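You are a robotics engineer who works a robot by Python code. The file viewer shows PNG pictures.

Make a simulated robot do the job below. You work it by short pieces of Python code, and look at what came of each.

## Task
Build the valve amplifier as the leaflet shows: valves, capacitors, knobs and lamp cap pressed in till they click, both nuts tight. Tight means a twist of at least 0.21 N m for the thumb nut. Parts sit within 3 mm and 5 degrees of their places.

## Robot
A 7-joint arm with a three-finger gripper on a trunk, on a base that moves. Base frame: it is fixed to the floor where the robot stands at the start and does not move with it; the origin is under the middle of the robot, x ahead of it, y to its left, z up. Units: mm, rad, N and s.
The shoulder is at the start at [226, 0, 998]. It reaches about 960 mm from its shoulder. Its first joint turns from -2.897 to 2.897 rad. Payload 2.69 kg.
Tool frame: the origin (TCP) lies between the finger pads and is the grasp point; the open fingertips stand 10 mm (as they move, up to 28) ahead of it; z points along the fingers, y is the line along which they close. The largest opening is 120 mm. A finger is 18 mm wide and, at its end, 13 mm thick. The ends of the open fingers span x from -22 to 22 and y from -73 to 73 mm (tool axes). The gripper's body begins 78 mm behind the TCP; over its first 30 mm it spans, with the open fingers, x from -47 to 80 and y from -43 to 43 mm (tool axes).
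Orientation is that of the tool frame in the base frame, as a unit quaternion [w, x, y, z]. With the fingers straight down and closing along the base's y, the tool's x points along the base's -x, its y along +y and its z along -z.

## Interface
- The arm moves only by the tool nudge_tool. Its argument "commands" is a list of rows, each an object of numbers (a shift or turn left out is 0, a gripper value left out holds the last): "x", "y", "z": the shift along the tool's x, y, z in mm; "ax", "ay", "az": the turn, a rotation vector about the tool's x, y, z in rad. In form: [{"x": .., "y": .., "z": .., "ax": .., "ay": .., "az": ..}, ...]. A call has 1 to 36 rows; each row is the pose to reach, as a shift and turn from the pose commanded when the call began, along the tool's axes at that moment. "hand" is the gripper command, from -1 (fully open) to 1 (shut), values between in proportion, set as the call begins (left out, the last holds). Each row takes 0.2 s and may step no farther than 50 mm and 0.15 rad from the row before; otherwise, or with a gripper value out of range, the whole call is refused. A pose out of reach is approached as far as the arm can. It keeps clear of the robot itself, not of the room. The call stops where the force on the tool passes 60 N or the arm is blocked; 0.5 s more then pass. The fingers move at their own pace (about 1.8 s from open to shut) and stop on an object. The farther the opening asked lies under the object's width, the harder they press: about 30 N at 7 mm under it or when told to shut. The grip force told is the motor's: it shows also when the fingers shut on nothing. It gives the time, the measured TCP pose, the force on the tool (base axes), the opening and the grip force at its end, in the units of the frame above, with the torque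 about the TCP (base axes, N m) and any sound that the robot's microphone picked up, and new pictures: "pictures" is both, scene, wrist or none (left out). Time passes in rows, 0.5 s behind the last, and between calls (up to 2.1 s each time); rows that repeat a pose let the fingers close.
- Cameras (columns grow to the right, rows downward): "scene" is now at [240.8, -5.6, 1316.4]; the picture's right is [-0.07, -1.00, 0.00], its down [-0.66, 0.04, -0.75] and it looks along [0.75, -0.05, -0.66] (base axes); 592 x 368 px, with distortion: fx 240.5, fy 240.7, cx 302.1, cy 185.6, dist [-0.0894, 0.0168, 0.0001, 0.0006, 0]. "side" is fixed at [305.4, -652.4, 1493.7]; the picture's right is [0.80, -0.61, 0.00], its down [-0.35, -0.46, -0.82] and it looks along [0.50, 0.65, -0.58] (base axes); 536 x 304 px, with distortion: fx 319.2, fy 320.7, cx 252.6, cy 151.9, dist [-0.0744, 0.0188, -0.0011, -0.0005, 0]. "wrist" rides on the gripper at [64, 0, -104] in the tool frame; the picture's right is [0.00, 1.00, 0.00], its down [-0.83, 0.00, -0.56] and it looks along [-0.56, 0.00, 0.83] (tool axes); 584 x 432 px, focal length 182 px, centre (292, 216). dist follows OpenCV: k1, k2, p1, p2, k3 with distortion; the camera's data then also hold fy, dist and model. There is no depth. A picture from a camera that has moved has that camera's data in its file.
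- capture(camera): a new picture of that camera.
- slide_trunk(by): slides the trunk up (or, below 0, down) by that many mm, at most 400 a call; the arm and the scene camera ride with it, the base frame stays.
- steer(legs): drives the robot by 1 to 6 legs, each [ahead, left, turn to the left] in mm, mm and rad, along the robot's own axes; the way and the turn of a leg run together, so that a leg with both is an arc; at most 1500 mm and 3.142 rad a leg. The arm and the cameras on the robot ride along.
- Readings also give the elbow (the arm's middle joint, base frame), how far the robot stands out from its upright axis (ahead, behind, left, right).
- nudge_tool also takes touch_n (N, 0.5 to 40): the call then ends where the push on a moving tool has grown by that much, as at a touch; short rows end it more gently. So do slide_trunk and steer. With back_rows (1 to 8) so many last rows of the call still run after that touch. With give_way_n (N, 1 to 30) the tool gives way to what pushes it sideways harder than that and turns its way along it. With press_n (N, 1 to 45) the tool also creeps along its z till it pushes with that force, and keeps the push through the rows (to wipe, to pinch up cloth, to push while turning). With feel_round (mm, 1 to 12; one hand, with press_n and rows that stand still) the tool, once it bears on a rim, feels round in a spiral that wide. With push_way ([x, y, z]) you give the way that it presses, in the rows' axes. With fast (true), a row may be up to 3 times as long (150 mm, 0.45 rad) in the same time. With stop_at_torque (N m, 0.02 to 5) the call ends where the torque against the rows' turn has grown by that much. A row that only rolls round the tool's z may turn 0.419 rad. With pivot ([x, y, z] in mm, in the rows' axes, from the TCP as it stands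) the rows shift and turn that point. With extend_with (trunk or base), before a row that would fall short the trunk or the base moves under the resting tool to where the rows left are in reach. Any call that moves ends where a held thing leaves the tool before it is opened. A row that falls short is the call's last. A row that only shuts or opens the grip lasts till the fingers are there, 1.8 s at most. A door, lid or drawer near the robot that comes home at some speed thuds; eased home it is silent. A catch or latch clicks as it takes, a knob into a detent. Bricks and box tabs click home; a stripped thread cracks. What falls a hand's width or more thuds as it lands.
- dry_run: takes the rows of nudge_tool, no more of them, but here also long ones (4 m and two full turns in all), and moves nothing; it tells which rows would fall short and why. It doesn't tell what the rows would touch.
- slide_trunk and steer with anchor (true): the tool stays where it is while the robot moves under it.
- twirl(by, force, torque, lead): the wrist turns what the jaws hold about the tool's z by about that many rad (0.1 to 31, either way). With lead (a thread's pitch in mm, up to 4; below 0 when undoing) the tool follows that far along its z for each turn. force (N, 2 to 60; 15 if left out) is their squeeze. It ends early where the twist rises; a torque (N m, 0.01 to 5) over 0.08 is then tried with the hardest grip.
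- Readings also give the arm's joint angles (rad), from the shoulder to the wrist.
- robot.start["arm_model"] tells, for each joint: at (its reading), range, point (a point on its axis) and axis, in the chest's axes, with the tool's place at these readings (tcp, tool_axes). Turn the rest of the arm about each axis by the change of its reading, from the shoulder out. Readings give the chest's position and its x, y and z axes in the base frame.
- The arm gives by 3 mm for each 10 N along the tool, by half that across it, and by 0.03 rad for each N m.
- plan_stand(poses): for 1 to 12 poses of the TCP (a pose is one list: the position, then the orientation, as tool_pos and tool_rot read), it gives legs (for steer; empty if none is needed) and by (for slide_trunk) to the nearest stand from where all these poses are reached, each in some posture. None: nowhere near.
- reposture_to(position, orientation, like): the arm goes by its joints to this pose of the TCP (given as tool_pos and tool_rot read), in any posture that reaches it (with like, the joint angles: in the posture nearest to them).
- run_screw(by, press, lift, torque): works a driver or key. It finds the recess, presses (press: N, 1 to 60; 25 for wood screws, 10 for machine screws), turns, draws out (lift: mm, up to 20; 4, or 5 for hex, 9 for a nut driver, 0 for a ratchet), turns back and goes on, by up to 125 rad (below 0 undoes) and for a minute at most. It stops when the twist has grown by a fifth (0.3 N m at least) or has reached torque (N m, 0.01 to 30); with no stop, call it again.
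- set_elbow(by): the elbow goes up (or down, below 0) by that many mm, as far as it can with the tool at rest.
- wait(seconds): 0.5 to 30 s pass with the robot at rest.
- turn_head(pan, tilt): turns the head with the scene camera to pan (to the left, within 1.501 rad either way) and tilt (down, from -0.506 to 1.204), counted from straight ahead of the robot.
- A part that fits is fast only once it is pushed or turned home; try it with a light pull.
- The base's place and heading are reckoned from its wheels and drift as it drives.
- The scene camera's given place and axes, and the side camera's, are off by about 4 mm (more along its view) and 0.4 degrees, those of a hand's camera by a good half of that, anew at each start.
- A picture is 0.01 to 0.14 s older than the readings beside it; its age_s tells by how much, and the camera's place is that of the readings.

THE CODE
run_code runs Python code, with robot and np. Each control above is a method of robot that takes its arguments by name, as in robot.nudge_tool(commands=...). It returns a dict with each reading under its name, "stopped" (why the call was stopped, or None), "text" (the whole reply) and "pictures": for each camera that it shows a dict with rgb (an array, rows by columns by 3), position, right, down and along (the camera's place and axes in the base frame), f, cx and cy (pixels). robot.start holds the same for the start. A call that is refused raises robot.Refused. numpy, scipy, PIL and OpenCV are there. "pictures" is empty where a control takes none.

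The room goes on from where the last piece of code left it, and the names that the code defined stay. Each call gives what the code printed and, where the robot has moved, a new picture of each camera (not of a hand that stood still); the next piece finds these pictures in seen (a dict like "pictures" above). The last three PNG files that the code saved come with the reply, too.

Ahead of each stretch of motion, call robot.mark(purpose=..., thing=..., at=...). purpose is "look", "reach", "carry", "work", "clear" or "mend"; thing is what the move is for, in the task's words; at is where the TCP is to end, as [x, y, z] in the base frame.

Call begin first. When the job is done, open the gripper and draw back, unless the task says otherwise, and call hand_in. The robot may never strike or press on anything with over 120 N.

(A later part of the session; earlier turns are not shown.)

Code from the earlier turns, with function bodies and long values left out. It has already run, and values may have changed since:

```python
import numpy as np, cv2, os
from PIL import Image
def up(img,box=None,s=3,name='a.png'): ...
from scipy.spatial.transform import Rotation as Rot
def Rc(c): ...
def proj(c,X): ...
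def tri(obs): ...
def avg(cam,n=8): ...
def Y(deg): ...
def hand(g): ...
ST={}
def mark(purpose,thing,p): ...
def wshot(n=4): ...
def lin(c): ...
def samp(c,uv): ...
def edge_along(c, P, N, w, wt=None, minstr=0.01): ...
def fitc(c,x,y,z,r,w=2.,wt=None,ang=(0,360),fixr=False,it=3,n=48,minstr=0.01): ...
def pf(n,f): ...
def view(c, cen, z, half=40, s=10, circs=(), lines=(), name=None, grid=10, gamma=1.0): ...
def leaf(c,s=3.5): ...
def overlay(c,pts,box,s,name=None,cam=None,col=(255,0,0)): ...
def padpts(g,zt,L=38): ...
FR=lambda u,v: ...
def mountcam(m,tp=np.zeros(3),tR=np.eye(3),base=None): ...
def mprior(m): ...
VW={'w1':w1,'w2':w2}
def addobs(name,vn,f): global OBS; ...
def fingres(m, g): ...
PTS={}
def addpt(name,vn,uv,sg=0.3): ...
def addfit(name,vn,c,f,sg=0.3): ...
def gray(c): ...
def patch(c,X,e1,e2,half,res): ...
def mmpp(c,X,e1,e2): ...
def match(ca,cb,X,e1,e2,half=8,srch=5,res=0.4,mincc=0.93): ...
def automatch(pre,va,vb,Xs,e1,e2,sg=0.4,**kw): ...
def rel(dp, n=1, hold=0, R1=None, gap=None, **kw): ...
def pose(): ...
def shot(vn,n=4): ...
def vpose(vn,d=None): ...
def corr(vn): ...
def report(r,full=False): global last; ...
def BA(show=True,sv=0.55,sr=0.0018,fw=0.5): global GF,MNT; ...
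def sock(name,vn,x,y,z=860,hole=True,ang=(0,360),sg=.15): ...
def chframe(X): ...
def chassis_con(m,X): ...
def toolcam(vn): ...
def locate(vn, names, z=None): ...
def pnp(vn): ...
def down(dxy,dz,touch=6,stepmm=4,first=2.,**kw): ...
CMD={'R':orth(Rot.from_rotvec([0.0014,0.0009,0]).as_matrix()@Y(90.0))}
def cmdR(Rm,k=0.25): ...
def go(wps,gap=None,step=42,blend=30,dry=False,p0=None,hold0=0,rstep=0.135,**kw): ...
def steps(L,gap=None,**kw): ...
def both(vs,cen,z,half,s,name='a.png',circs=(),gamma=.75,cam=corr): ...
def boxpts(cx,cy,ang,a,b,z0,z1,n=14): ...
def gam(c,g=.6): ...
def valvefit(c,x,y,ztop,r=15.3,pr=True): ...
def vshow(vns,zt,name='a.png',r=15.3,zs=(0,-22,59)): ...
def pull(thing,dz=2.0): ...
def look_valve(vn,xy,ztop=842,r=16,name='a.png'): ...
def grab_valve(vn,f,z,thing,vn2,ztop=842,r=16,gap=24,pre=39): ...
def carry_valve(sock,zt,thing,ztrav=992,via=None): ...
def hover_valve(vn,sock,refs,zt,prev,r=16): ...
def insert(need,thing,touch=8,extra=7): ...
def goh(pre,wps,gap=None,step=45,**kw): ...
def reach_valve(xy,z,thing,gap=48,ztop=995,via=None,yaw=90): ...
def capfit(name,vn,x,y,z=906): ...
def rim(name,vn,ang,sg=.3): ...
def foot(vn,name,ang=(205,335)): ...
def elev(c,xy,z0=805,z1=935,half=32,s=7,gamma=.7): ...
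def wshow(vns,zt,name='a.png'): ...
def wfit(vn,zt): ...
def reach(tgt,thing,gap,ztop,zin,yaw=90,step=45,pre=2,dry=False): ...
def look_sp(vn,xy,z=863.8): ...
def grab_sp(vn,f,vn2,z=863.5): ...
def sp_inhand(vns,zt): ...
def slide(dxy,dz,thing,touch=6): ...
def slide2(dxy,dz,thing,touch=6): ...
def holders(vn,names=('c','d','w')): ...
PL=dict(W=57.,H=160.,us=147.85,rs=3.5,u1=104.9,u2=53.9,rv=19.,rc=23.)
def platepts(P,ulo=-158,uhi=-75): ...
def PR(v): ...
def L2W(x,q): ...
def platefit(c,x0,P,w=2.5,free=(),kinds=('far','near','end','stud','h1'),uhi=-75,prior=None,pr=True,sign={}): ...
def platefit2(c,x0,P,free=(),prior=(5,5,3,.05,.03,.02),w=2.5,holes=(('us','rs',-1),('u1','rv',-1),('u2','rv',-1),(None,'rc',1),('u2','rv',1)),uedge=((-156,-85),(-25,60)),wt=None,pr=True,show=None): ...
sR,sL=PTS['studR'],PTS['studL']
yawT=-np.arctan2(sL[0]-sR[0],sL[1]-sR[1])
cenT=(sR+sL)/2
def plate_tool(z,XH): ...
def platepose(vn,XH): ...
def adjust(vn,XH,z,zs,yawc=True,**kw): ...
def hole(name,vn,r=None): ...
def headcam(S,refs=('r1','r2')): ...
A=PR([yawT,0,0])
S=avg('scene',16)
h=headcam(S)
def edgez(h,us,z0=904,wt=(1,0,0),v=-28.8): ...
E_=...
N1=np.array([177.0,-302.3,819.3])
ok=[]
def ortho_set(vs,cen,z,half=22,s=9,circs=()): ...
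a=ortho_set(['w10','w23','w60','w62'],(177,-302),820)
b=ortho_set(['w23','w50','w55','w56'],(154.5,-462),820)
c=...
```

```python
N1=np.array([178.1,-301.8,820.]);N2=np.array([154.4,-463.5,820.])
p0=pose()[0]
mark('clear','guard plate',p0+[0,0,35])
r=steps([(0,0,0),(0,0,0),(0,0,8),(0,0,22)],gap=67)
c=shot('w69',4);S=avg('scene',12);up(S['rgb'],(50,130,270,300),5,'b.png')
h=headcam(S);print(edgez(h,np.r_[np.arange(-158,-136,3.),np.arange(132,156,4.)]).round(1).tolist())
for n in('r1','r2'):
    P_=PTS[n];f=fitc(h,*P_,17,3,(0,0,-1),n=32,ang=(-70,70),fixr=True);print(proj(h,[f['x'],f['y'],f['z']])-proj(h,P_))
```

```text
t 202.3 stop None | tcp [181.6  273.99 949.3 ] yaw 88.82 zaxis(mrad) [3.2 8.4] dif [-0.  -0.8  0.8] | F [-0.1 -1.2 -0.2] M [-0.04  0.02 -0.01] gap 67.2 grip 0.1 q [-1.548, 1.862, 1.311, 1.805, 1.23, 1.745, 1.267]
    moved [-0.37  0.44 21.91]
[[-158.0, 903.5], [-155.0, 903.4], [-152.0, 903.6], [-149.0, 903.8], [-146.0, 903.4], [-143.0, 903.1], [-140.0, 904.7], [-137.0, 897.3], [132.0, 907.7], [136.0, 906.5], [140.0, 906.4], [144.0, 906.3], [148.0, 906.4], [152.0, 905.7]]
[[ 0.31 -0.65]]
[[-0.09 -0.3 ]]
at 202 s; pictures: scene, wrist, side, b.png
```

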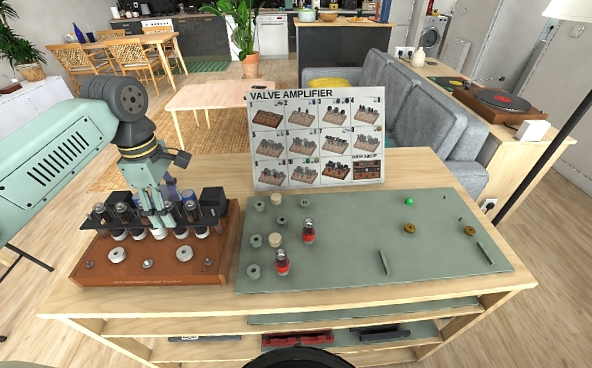

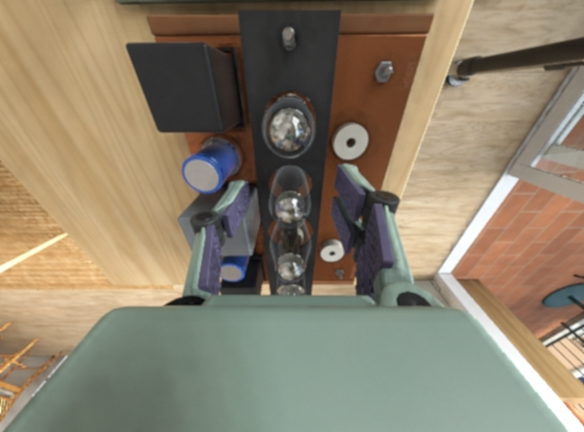

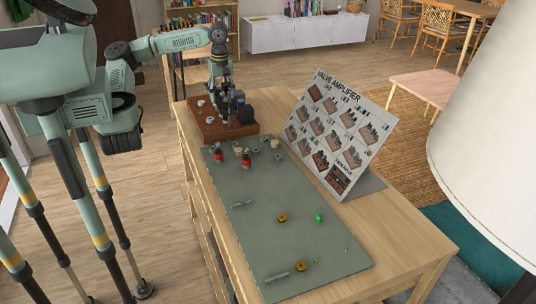

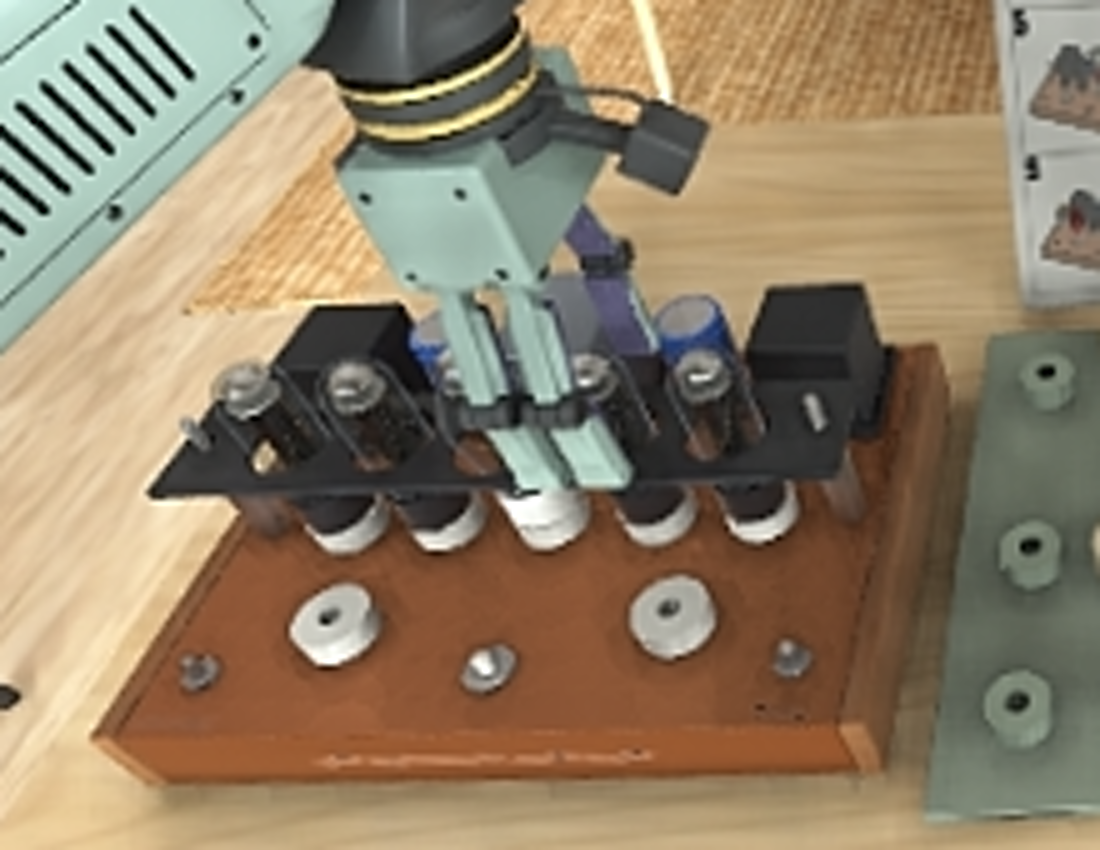

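```python
capfit('capR','w69',*PTS['capR'][:2]);pnp('w69');hole('r2','w69');hole('r1','w69');pnp('w69')
c=corr('w69');xw=np.array([cenT[0],cenT[1],905,yawT,0,0])
x,P=platefit2(c,xw,PL,holes=(),uedge=((-156,-85),(0,150)),prior=(3,.1,5,.05,.05,.002),wt=(1,0,0),show='c.png')
print(L2W(x,np.array([[-147.85,0],[147.85,0]])))
off=np.array([.3,-.65])
ims=[]
for P_,box,o in((sL,(76,204,106,234),np.array([.3,-.65])),(sR,(198,200,228,230),np.array([-.1,-.3]))):
    im=cv2.resize(S['rgb'][box[1]:box[3],box[0]:box[2]],None,fx=22,fy=22,interpolation=cv2.INTER_LANCZOS4);im=(255*(im/255.)**.6).astype(np.uint8)
    for z in(925,920,915,910,905):
        uv=proj(h,[P_[0],P_[1],z])[0]+o;q=(int((uv[0]-box[0]+.5)*22),int((uv[1]-box[1]+.5)*22));cv2.circle(im,q,3,(255,0,0),-1);cv2.putText(im,str(z),(q[0]+50,q[1]),0,.5,(255,255,0))
    ims.append(im)
Image.fromarray(np.hstack(ims)).save('a.png')
```

```text
capR@w69 (258.42 266.33 906.0) r 13.95 n 48 rms 0.12
w69 ['capR'] tcp [181.57 274.24 949.38] yaw 88.83 zaxis(mrad) [3.3 8.5] dv [-0.   0.2  0.1] res px 0.02
r2@w69 (120.78 252.52 857.6) r 4.36 n 24 rms 0.08
r1@w69 (122.96 411.97 857.6) r 3.62 n 24 rms 0.03
w69 ['r2', 'r1', 'capR'] tcp [181.06 273.88 950.06] yaw 88.92 zaxis(mrad) [2.8 7.7] dv [-0.5 -0.1  0.8] res px 0.18
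plate [183.22 331.3  905.27] ang deg [-0.88 -0.59 -0.  ] {} {-2: (48, 0.01, 0.15), -1: (38, 0.02, 0.37)}
[[180.95 183.48 906.8 ]
 [185.49 479.12 903.74]]
at 202 s; pictures: c.png, a.png
```

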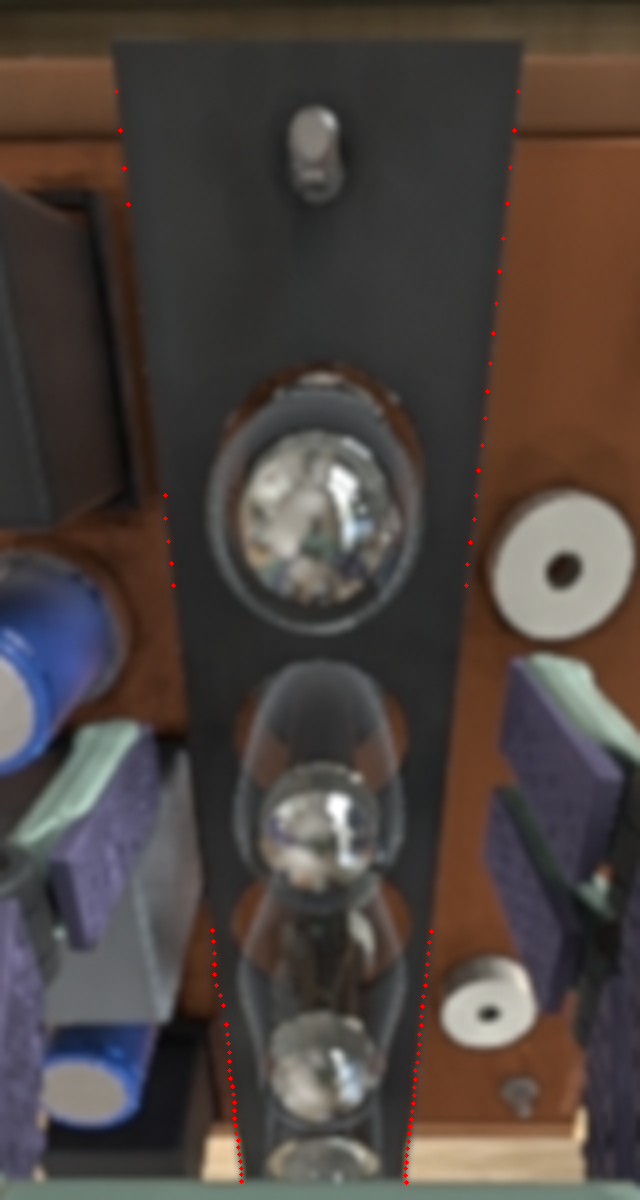

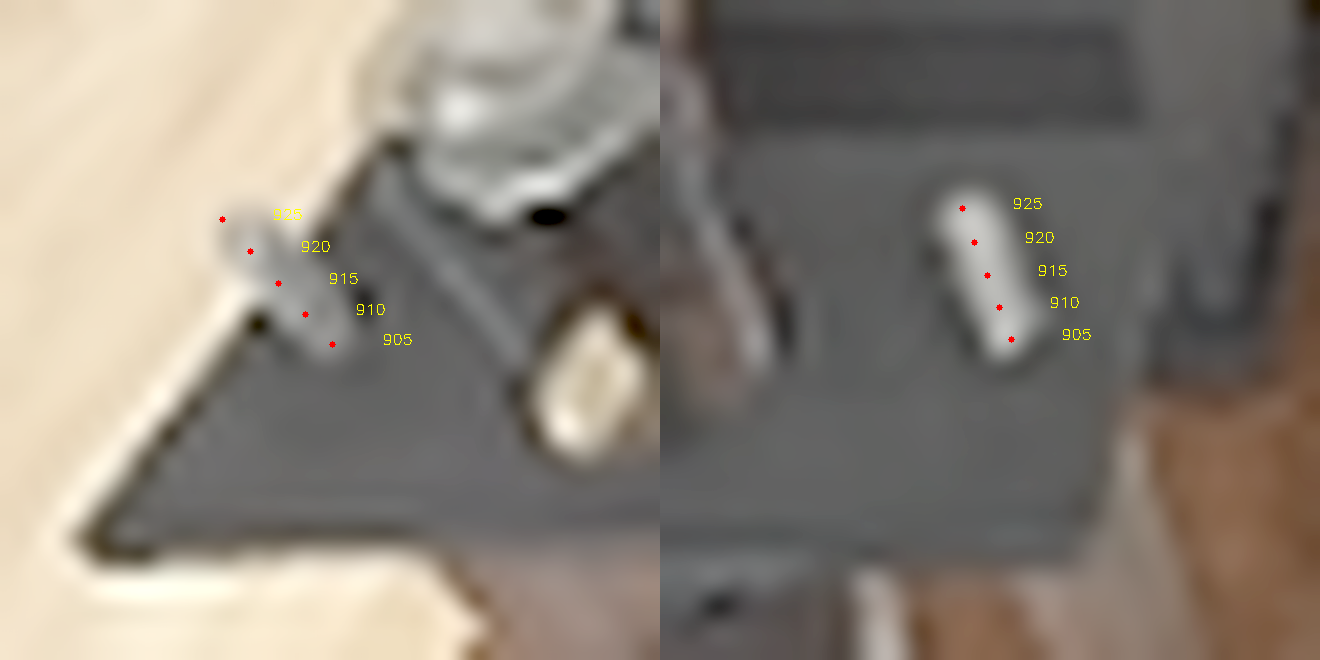

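```python
p0=pose()[0];tg=np.array([N1[0],N1[1],860.])
wp=[([181.5,268,975],Y(89.5),25),([181,190,992],Y(90)),([179,-60,965],Y(90)),([178.3,-270,915],Y(90)),([tg[0],tg[1],885],Y(90),30),(tg,Y(90),20)]
mark('reach','thumb nut',tg);r=go(wp,step=45)
c=shot('w70',4)
f=fitc(c,*N1,2.9,2.4,(1,0,0),n=20);f=fitc(c,f['x'],f['y'],820,2.9,1.5,(1,0,0),n=20);pf('hole',f)
f2=fitc(c,f['x'],f['y'],820,14,2,(-1,0,1.3),ang=(0,180),n=36);pf('rim',f2)
view(c,N1[:2],820,26,14,[f,f2],name='a.png',gamma=.8);print(vpose('w70')[0])
```

```text
t 206.3 stop None | tcp [ 178.16 -301.18  858.58] yaw 89.90 zaxis(mrad) [0.9 0.4] dif [-0.3  0.8 -1.2] | F [-0.3  0.   0.1] M [-0.01 -0.01  0.02] gap 67.2 grip 0.1 q [-0.234, 1.859, 1.559, 1.792, 1.288, 1.518, 0.017]
    rows 18 miss [ 0.06  0.62 -1.42]
hole (177.94 -301.80 820.0) r 2.83 n 20 rms 0.18
rim (178.33 -301.61 820.0) r 13.36 n 36 rms 0.11
[ 178.16 -301.18  858.58]
at 206 s; pictures: scene, wrist, side, a.png
```

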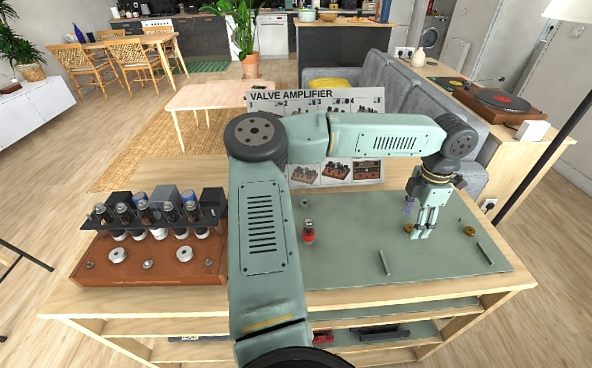

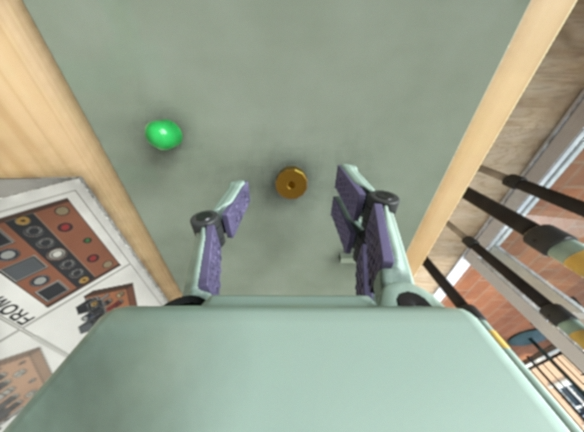

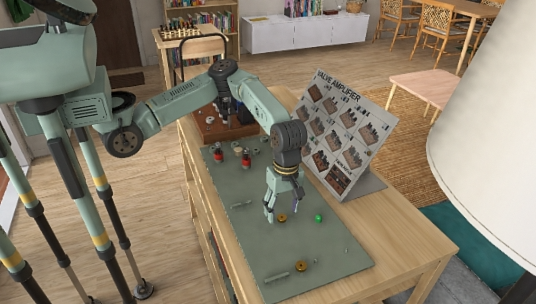

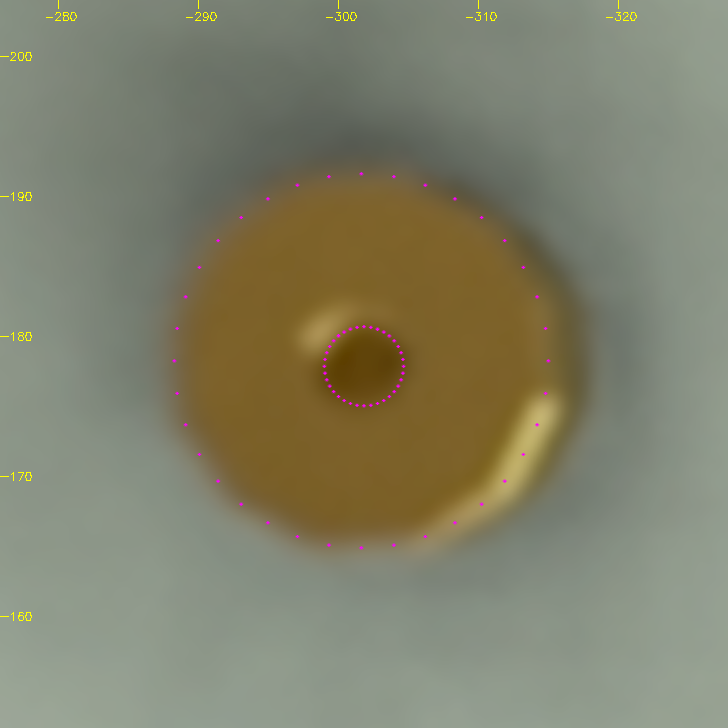

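```python
p=vpose('w70')[0];d=np.array([178.2,-301.6,838.5])-p;mark('reach','thumb nut',p+d)
r=steps([d*f for f in(.25,.6,.9,1)],gap=38)
r=steps([(0,0,0)]*2,gap=18)
c=shot('w71',4);p=vpose('w71')[0];zn=820-p[2];print('zn',zn)
def nutfit(vn,zn,name='a.png'):
    c=toolcam(vn);f=fitc(c,0,0,zn,2.9,2.4,(1,0,0),n=20);f=fitc(c,f['x'],f['y'],zn,2.9,1.5,(1,0,0),n=20);pf('hole',f)
    view(c,(0,0),zn,22,16,[f,(0,0,zn,13.8),(0,0,zn-12.5,13.8)],name=name,gamma=.7);return f
g=nutfit('w71',zn)
```

```text
t 207.4 stop None | tcp [ 178.09 -302.98  840.13] yaw 89.91 zaxis(mrad) [-0.3  0.5] dif [-0.5 -0.8  0.3] | F [ 0.5 -0.9 -0.1] M [-0.03  0.03 -0.02] gap 38.7 grip 0.0 q [-0.227, 1.836, 1.588, 1.801, 1.318, 1.494, 0.01]
    moved [ -0.07  -1.8  -18.45]
t 208.8 stop None | tcp [ 178.12 -302.98  840.03] yaw 89.91 zaxis(mrad) [-0.4  0.4] dif [-0.5 -0.8  0.3] | F [-0.4 -0.   0.1] M [-0.04 -0.02 -0.01] gap 27.0 grip 29.7 q [-0.227, 1.836, 1.588, 1.801, 1.318, 1.494, 0.01]
    mean force: [-0.28, -0.16, -0.06]
    moved [ 0.03  0.01 -0.11]
zn -20.025837161040045
hole (-1.64 1.44 -20.0) r 3.59 n 9 rms 0.12
at 209 s; pictures: scene, wrist, side, a.png
```

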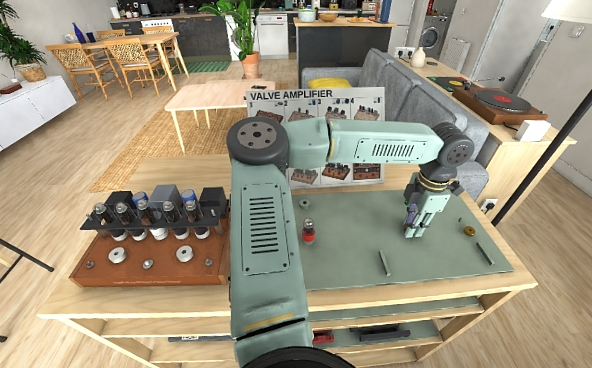

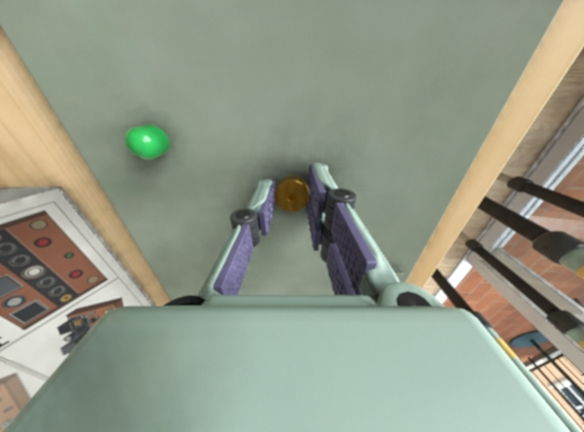

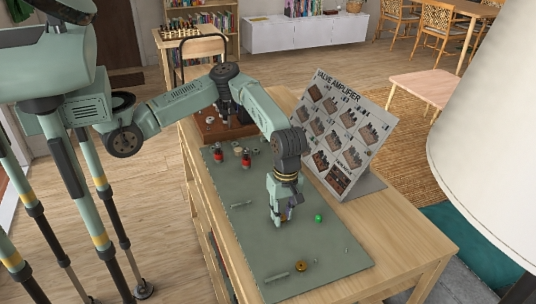

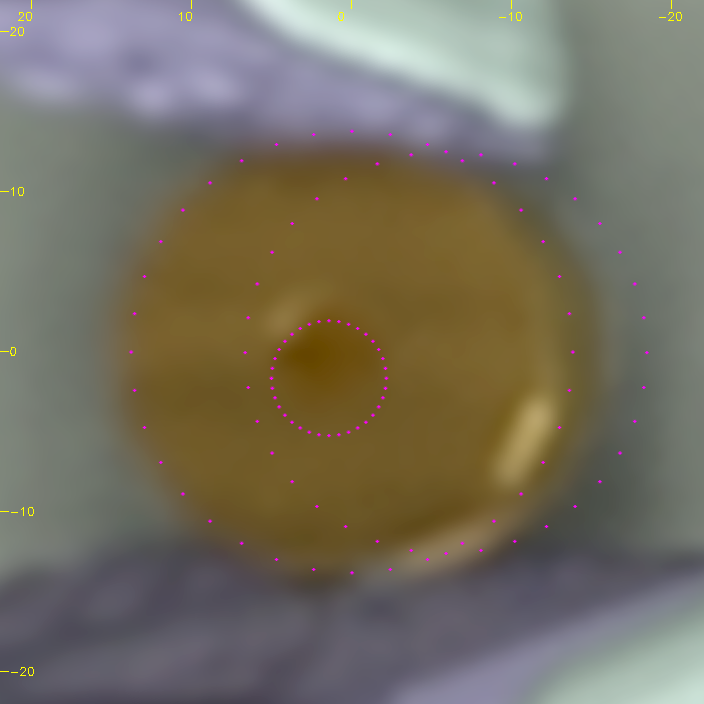

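```python
def nutfit(vn,zn,name=None):
    c=toolcam(vn);f=fitc(c,0,0.5,zn,13.4,2.5,(-1,0,1.3),ang=(35,145),fixr=True,n=24);pf('  far rim',f)
    f2=fitc(c,0,0.5,zn-7,13.4,2.5,(-1,0,1.3),ang=(225,315),fixr=True,n=24);pf('  near rim',f2)
    if name:view(c,(0,0),zn,22,16,[f,f2,(f['x'],f['y'],zn,2.9)],name=name,gamma=.7)
    return f,f2
p70=vpose('w70')[0];c=corr('w70')
for ang,z in(((35,145),820),((225,315),813)): pf('ref',fitc(c,178,-301.7,z,13.4,2.5,(-1,0,1.3),ang=ang,fixr=True,n=24))
g=nutfit('w71',zn,'a.png')
NH=np.array([-.2,.7,zn-12.5])
R1=Y(130);tg=sR+[0,0,4.5]-R1@Y(90).T@NH;p0=pose()[0]
wp=[(p0+[0,0,30],Y(90),20),([179,-240,925],Y(95)),([180,-60,975],Y(112)),([181,140,988],R1),([tg[0],tg[1]-2,982],R1,30),(tg,R1,16)]
mark('carry','thumb nut',tg);r=go(wp,step=45)
c=shot('w72',4);up(c['rgb'],(130,0,450,330),3,'b.png');g=nutfit('w72',zn,'c.png')
```

```text
ref (178.30 -301.67 820.0) r 13.40 n 24 rms 0.11
ref (178.14 -301.94 813.0) r 13.40 n 23 rms 0.18
  far rim (-0.08 1.36 -20.0) r 13.40 n 24 rms 0.07
  near rim (0.24 0.69 -27.0) r 13.40 n 24 rms 0.30
t 212.5 stop None | tcp [181.73 184.17 963.05] yaw 130.25 zaxis(mrad) [-0.  1.] dif [0.7 0.4 0.5] | F [-0.2 -0.1 -0.2] M [-0.01 -0.01  0.  ] gap 27.0 grip 28.5 q [-1.442, 1.861, 1.23, 1.925, 1.173, 1.773, 0.293]
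    rows 16 miss [-0.13  1.12  1.03]
  far rim (-0.60 1.58 -20.0) r 13.40 n 17 rms 0.21
  near rim (-0.17 0.31 -27.0) r 13.40 n 24 rms 0.22
at 212 s; pictures: scene, wrist, side, a.png, b.png, c.png
```

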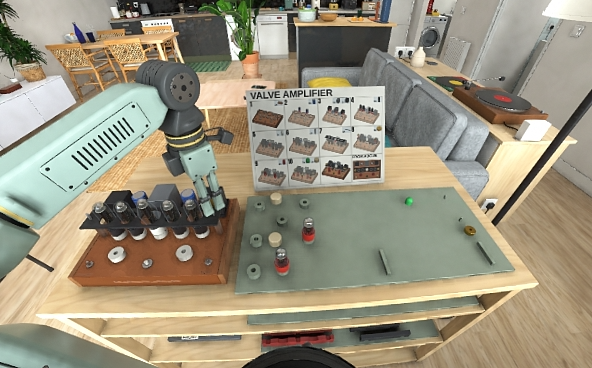

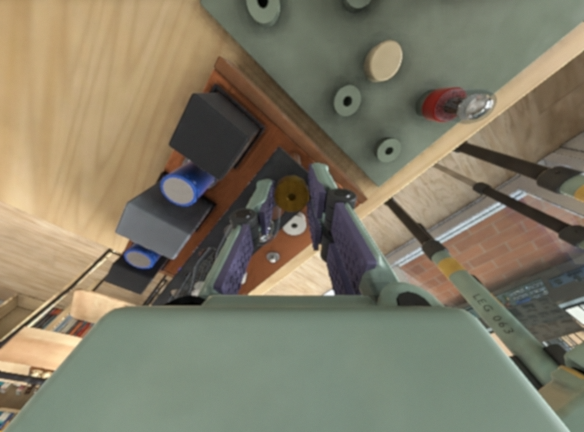

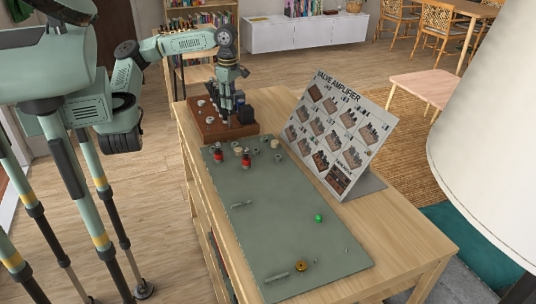

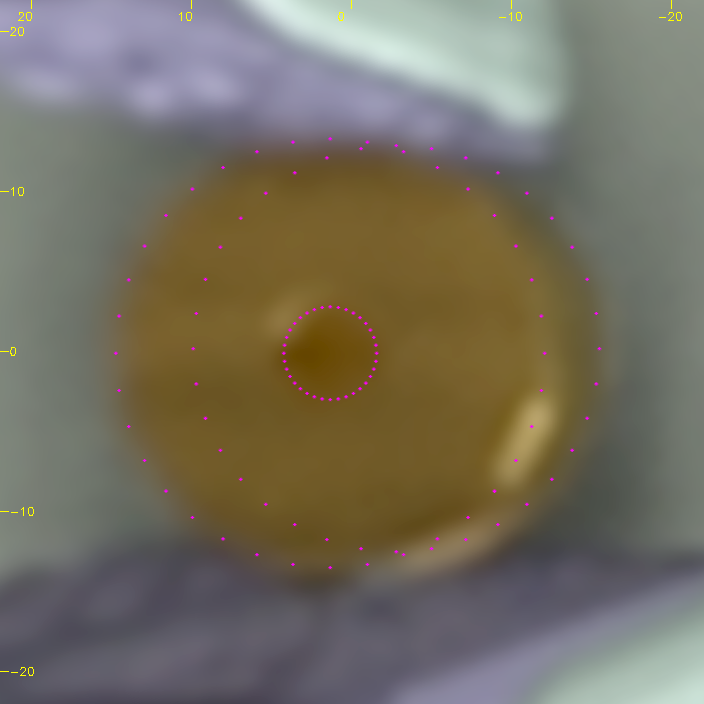

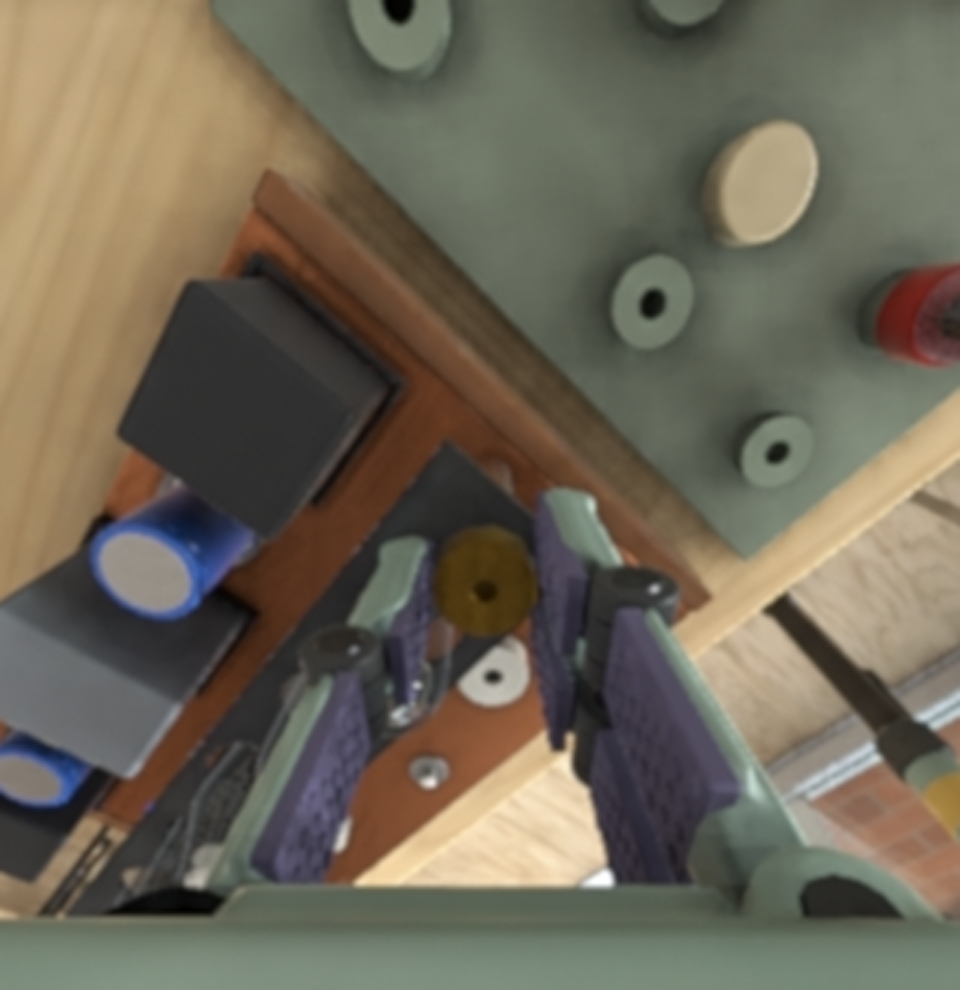

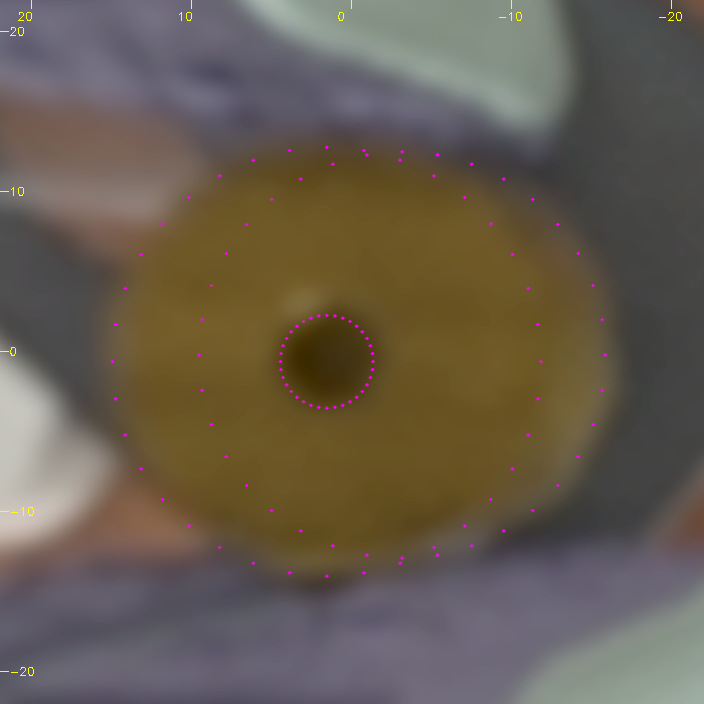

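```python
capfit('capR','w72',*PTS['capR'][:2]);pnp('w72');hole('r2','w72');holders('w72',('d','w'));p,R=pnp('w72')
c=toolcam('w72');f=fitc(c,-.4,1.3,zn,2.9,2,(1,0,0),n=20);pf('hole',f)
NH=np.array([-.3,1.2,zn-12.5]);foot_=p+R@Y(90).T@NH;print(foot_,'need',sR-foot_)
c=corr('w72');fin=[]
for z in(-28,-10,10,22):
    for x,y in((9,-13.5),(-9,-13.5),(-9,-26.5)): fin.append(p+R@np.array([x,y,-z]))
a=np.linspace(0,6.28,30);fin+=[[PTS['s5'][0]+15*np.cos(t),PTS['s5'][1]+15*np.sin(t),z] for t in a for z in(906,940)]
overlay(c,np.array(fin),(200,150,380,300),6,'a.png');
```

```text
capR@w72 (256.88 267.48 906.0) r 13.98 n 48 rms 0.08
w72 ['capR'] tcp [182.89 183.79 962.98] yaw 130.20 zaxis(mrad) [0.4 0.9] dv [ 1.2 -0.4 -0.1] res px 0.09
r2@w72 (119.89 252.19 857.6) r 3.78 n 24 rms 0.05
hd@w72 (171.53 98.01 820.0) r 4.77 n 24 rms 0.07
hw@w72 (86.53 98.62 820.0) r 4.60 n 24 rms 0.07
w72 ['r2', 'capR', 'hd', 'hw'] tcp [183.02 184.1  962.46] yaw 130.25 zaxis(mrad) [0.5 1.9] dv [ 1.3 -0.1 -0.6] res px 0.15
hole (-0.32 1.33 -20.0) r 2.92 n 20 rms 0.12
[182.03 184.88 929.93] need [-0.78 -1.43 -4.93]
at 212 s; pictures: a.png
```

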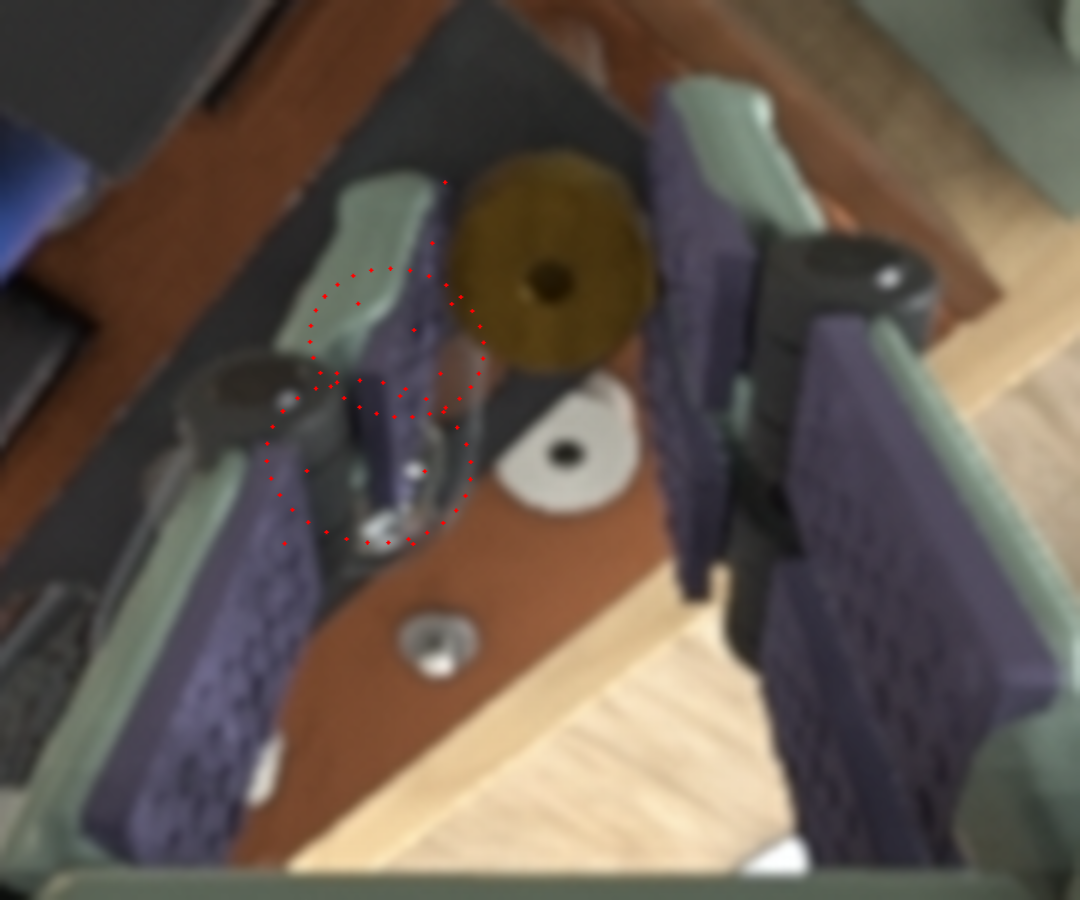

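```python
p0=pose()[0];mark('work','thumb nut',p0+[-.8,-.8,-20])
r=steps([(-.85,-.8,-z) for z in(1,2.5,4,6,8,11,14,17,20,22,24)],touch_n=3.5)
def nutloc(vn,NH):
    shot(vn,4);capfit('capR',vn,*PTS['capR'][:2]);pnp(vn)
    try: locate(vn,['r2'])
    except Exception as e: print(e)
    holders(vn,('d','w'));p,R=pnp(vn);ft=p+R@Y(90).T@NH;print(ft,'need',sR-ft);return ft
ft=nutloc('w73',NH);g=nutfit('w73',zn,'c.png')
```

```text
t 215.0 stop stopped in row 10: the force on the tool changed by as much as was asked; the commanded pose now lies on the row's line, as far along as the tool got | tcp [181.39 182.81 944.28] yaw 130.27 zaxis(mrad) [ 0.  -0.4] dif [-0.2 -0.2  0.2] | F [-0.2 -0.7  0.1] M [-0.    0.01  0.02] gap 27.0 grip 29.1 q [-1.449, 1.838, 1.255, 1.957, 1.199, 1.749, 0.283]
    stopped in row 10: the force on the tool changed by as much as was asked; the commanded pose now lies on the row's line, as far along as the tool got
    moved [ -0.34  -1.36 -18.77]
capR@w73 (257.48 266.11 906.0) r 13.94 n 48 rms 0.08
w73 ['capR'] tcp [181.96 183.17 944.75] yaw 130.26 zaxis(mrad) [ 0.4 -0.1] dv [0.6 0.4 0.5] res px 0.06
w73 ['r2', 'capR'] tcp [181.89 182.92 945.  ] yaw 130.27 zaxis(mrad) [ 0.3 -0.2] dv [0.5 0.1 0.7] res px 0.09
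hd@w73 (171.77 98.18 820.0) r 4.86 n 24 rms 0.04
hw@w73 (86.72 98.68 820.0) r 4.62 n 24 rms 0.08
w73 ['r2', 'capR', 'hd', 'hw'] tcp [181.92 183.13 944.66] yaw 130.28 zaxis(mrad) [0.4 0.9] dv [0.5 0.3 0.4] res px 0.18
[180.93 183.88 912.13] need [ 0.32 -0.43 12.87]
  far rim (-0.23 1.30 -20.0) r 13.40 n 21 rms 0.18
  near rim (-0.18 0.42 -27.0) r 13.40 n 20 rms 0.25
at 215 s; pictures: scene, wrist, side, c.png
```

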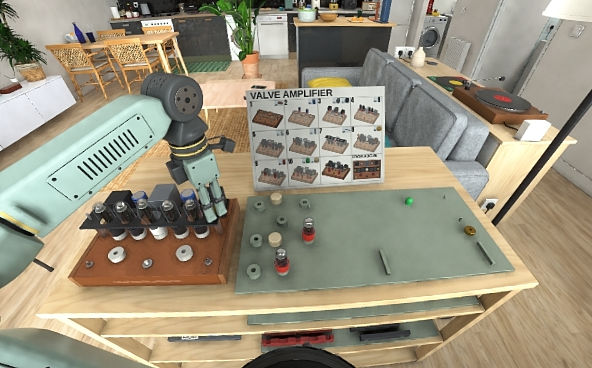

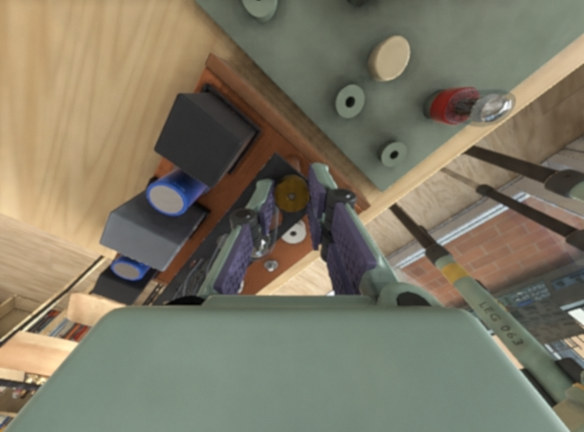

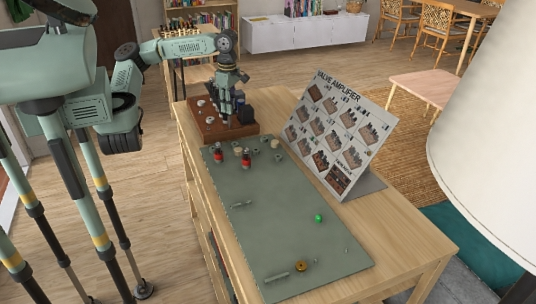

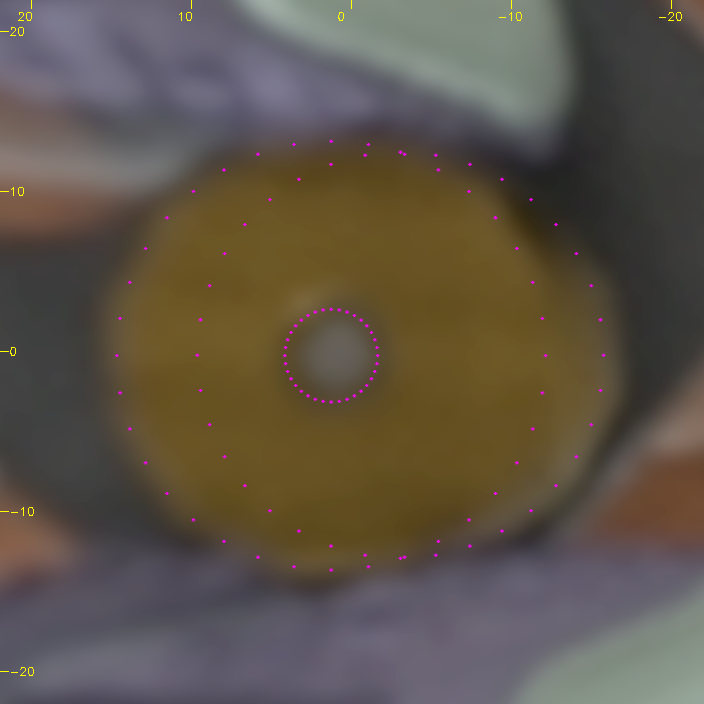

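```python
def roll(angs,dz=None,**kw):
    # angs: clockwise degrees from the commanded pose; dz: advance along tool z
    rw=[dict(az=round(float(np.radians(a)),5),z=(0. if dz is None else round(float(dz[i]),3))) for i,a in enumerate(angs)]
    if 'gap' in kw: kw['hand']=hand(kw.pop('gap'))
    r=robot.nudge_tool(commands=rw,**kw);report(r)
    if r['stopped']: CMD['R']=ST['R']
    else: CMD['R']=CMD['R']@Rot.from_rotvec([0,0,np.radians(angs[-1])]).as_matrix();cmdR(ST['R'],.1)
    return r
mark('work','thumb nut',pose()[0])
r=roll([0,5,12.5,20,27.5,35,42.5,50,56],press_n=4,stop_at_torque=.15,pivot=[-1.25,.3,0])
ft=nutloc('w74',NH);g=nutfit('w74',zn,'c.png');up(VW['w74']['rgb'],(180,100,400,300),5,'b.png')
```

```text
t 217.2 stop None | tcp [180.76 183.36 944.65] yaw 74.16 zaxis(mrad) [3.7 0.4] dif [-1.3 -0.4 -1.1] | F [0.4 2.6 2.2] M [0.12 0.04 0.01] gap 27.0 grip 29.2 q [-1.408, 1.723, 1.182, 1.962, 1.272, 1.862, 1.22]
capR@w74 (258.14 267.20 906.0) r 13.93 n 26 rms 0.12
w74 ['capR'] tcp [181.05 183.21 944.69] yaw 74.15 zaxis(mrad) [3.8 0.4] dv [ 0.3 -0.1  0. ] res px 0.04
w74 ['r2', 'capR'] tcp [180.91 182.85 944.84] yaw 74.18 zaxis(mrad) [4.2 0.2] dv [ 0.2 -0.5  0.2] res px 0.1
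hd@w74 (172.05 98.34 820.0) r 4.79 n 24 rms 0.10
hw@w74 (86.90 99.02 820.0) r 4.97 n 24 rms 0.11
w74 ['r2', 'capR', 'hd', 'hw'] tcp [180.9  182.97 944.66] yaw 74.19 zaxis(mrad) [4.2 0.6] dv [ 0.1 -0.4  0. ] res px 0.12
[181.08 184.22 912.13] need [ 0.17 -0.77 12.87]
  far rim (0.22 1.56 -20.0) r 13.40 n 20 rms 0.14
  near rim (0.98 0.28 -27.0) r 13.40 n 22 rms 0.24
at 217 s; pictures: scene, wrist, side, c.png, b.png
```

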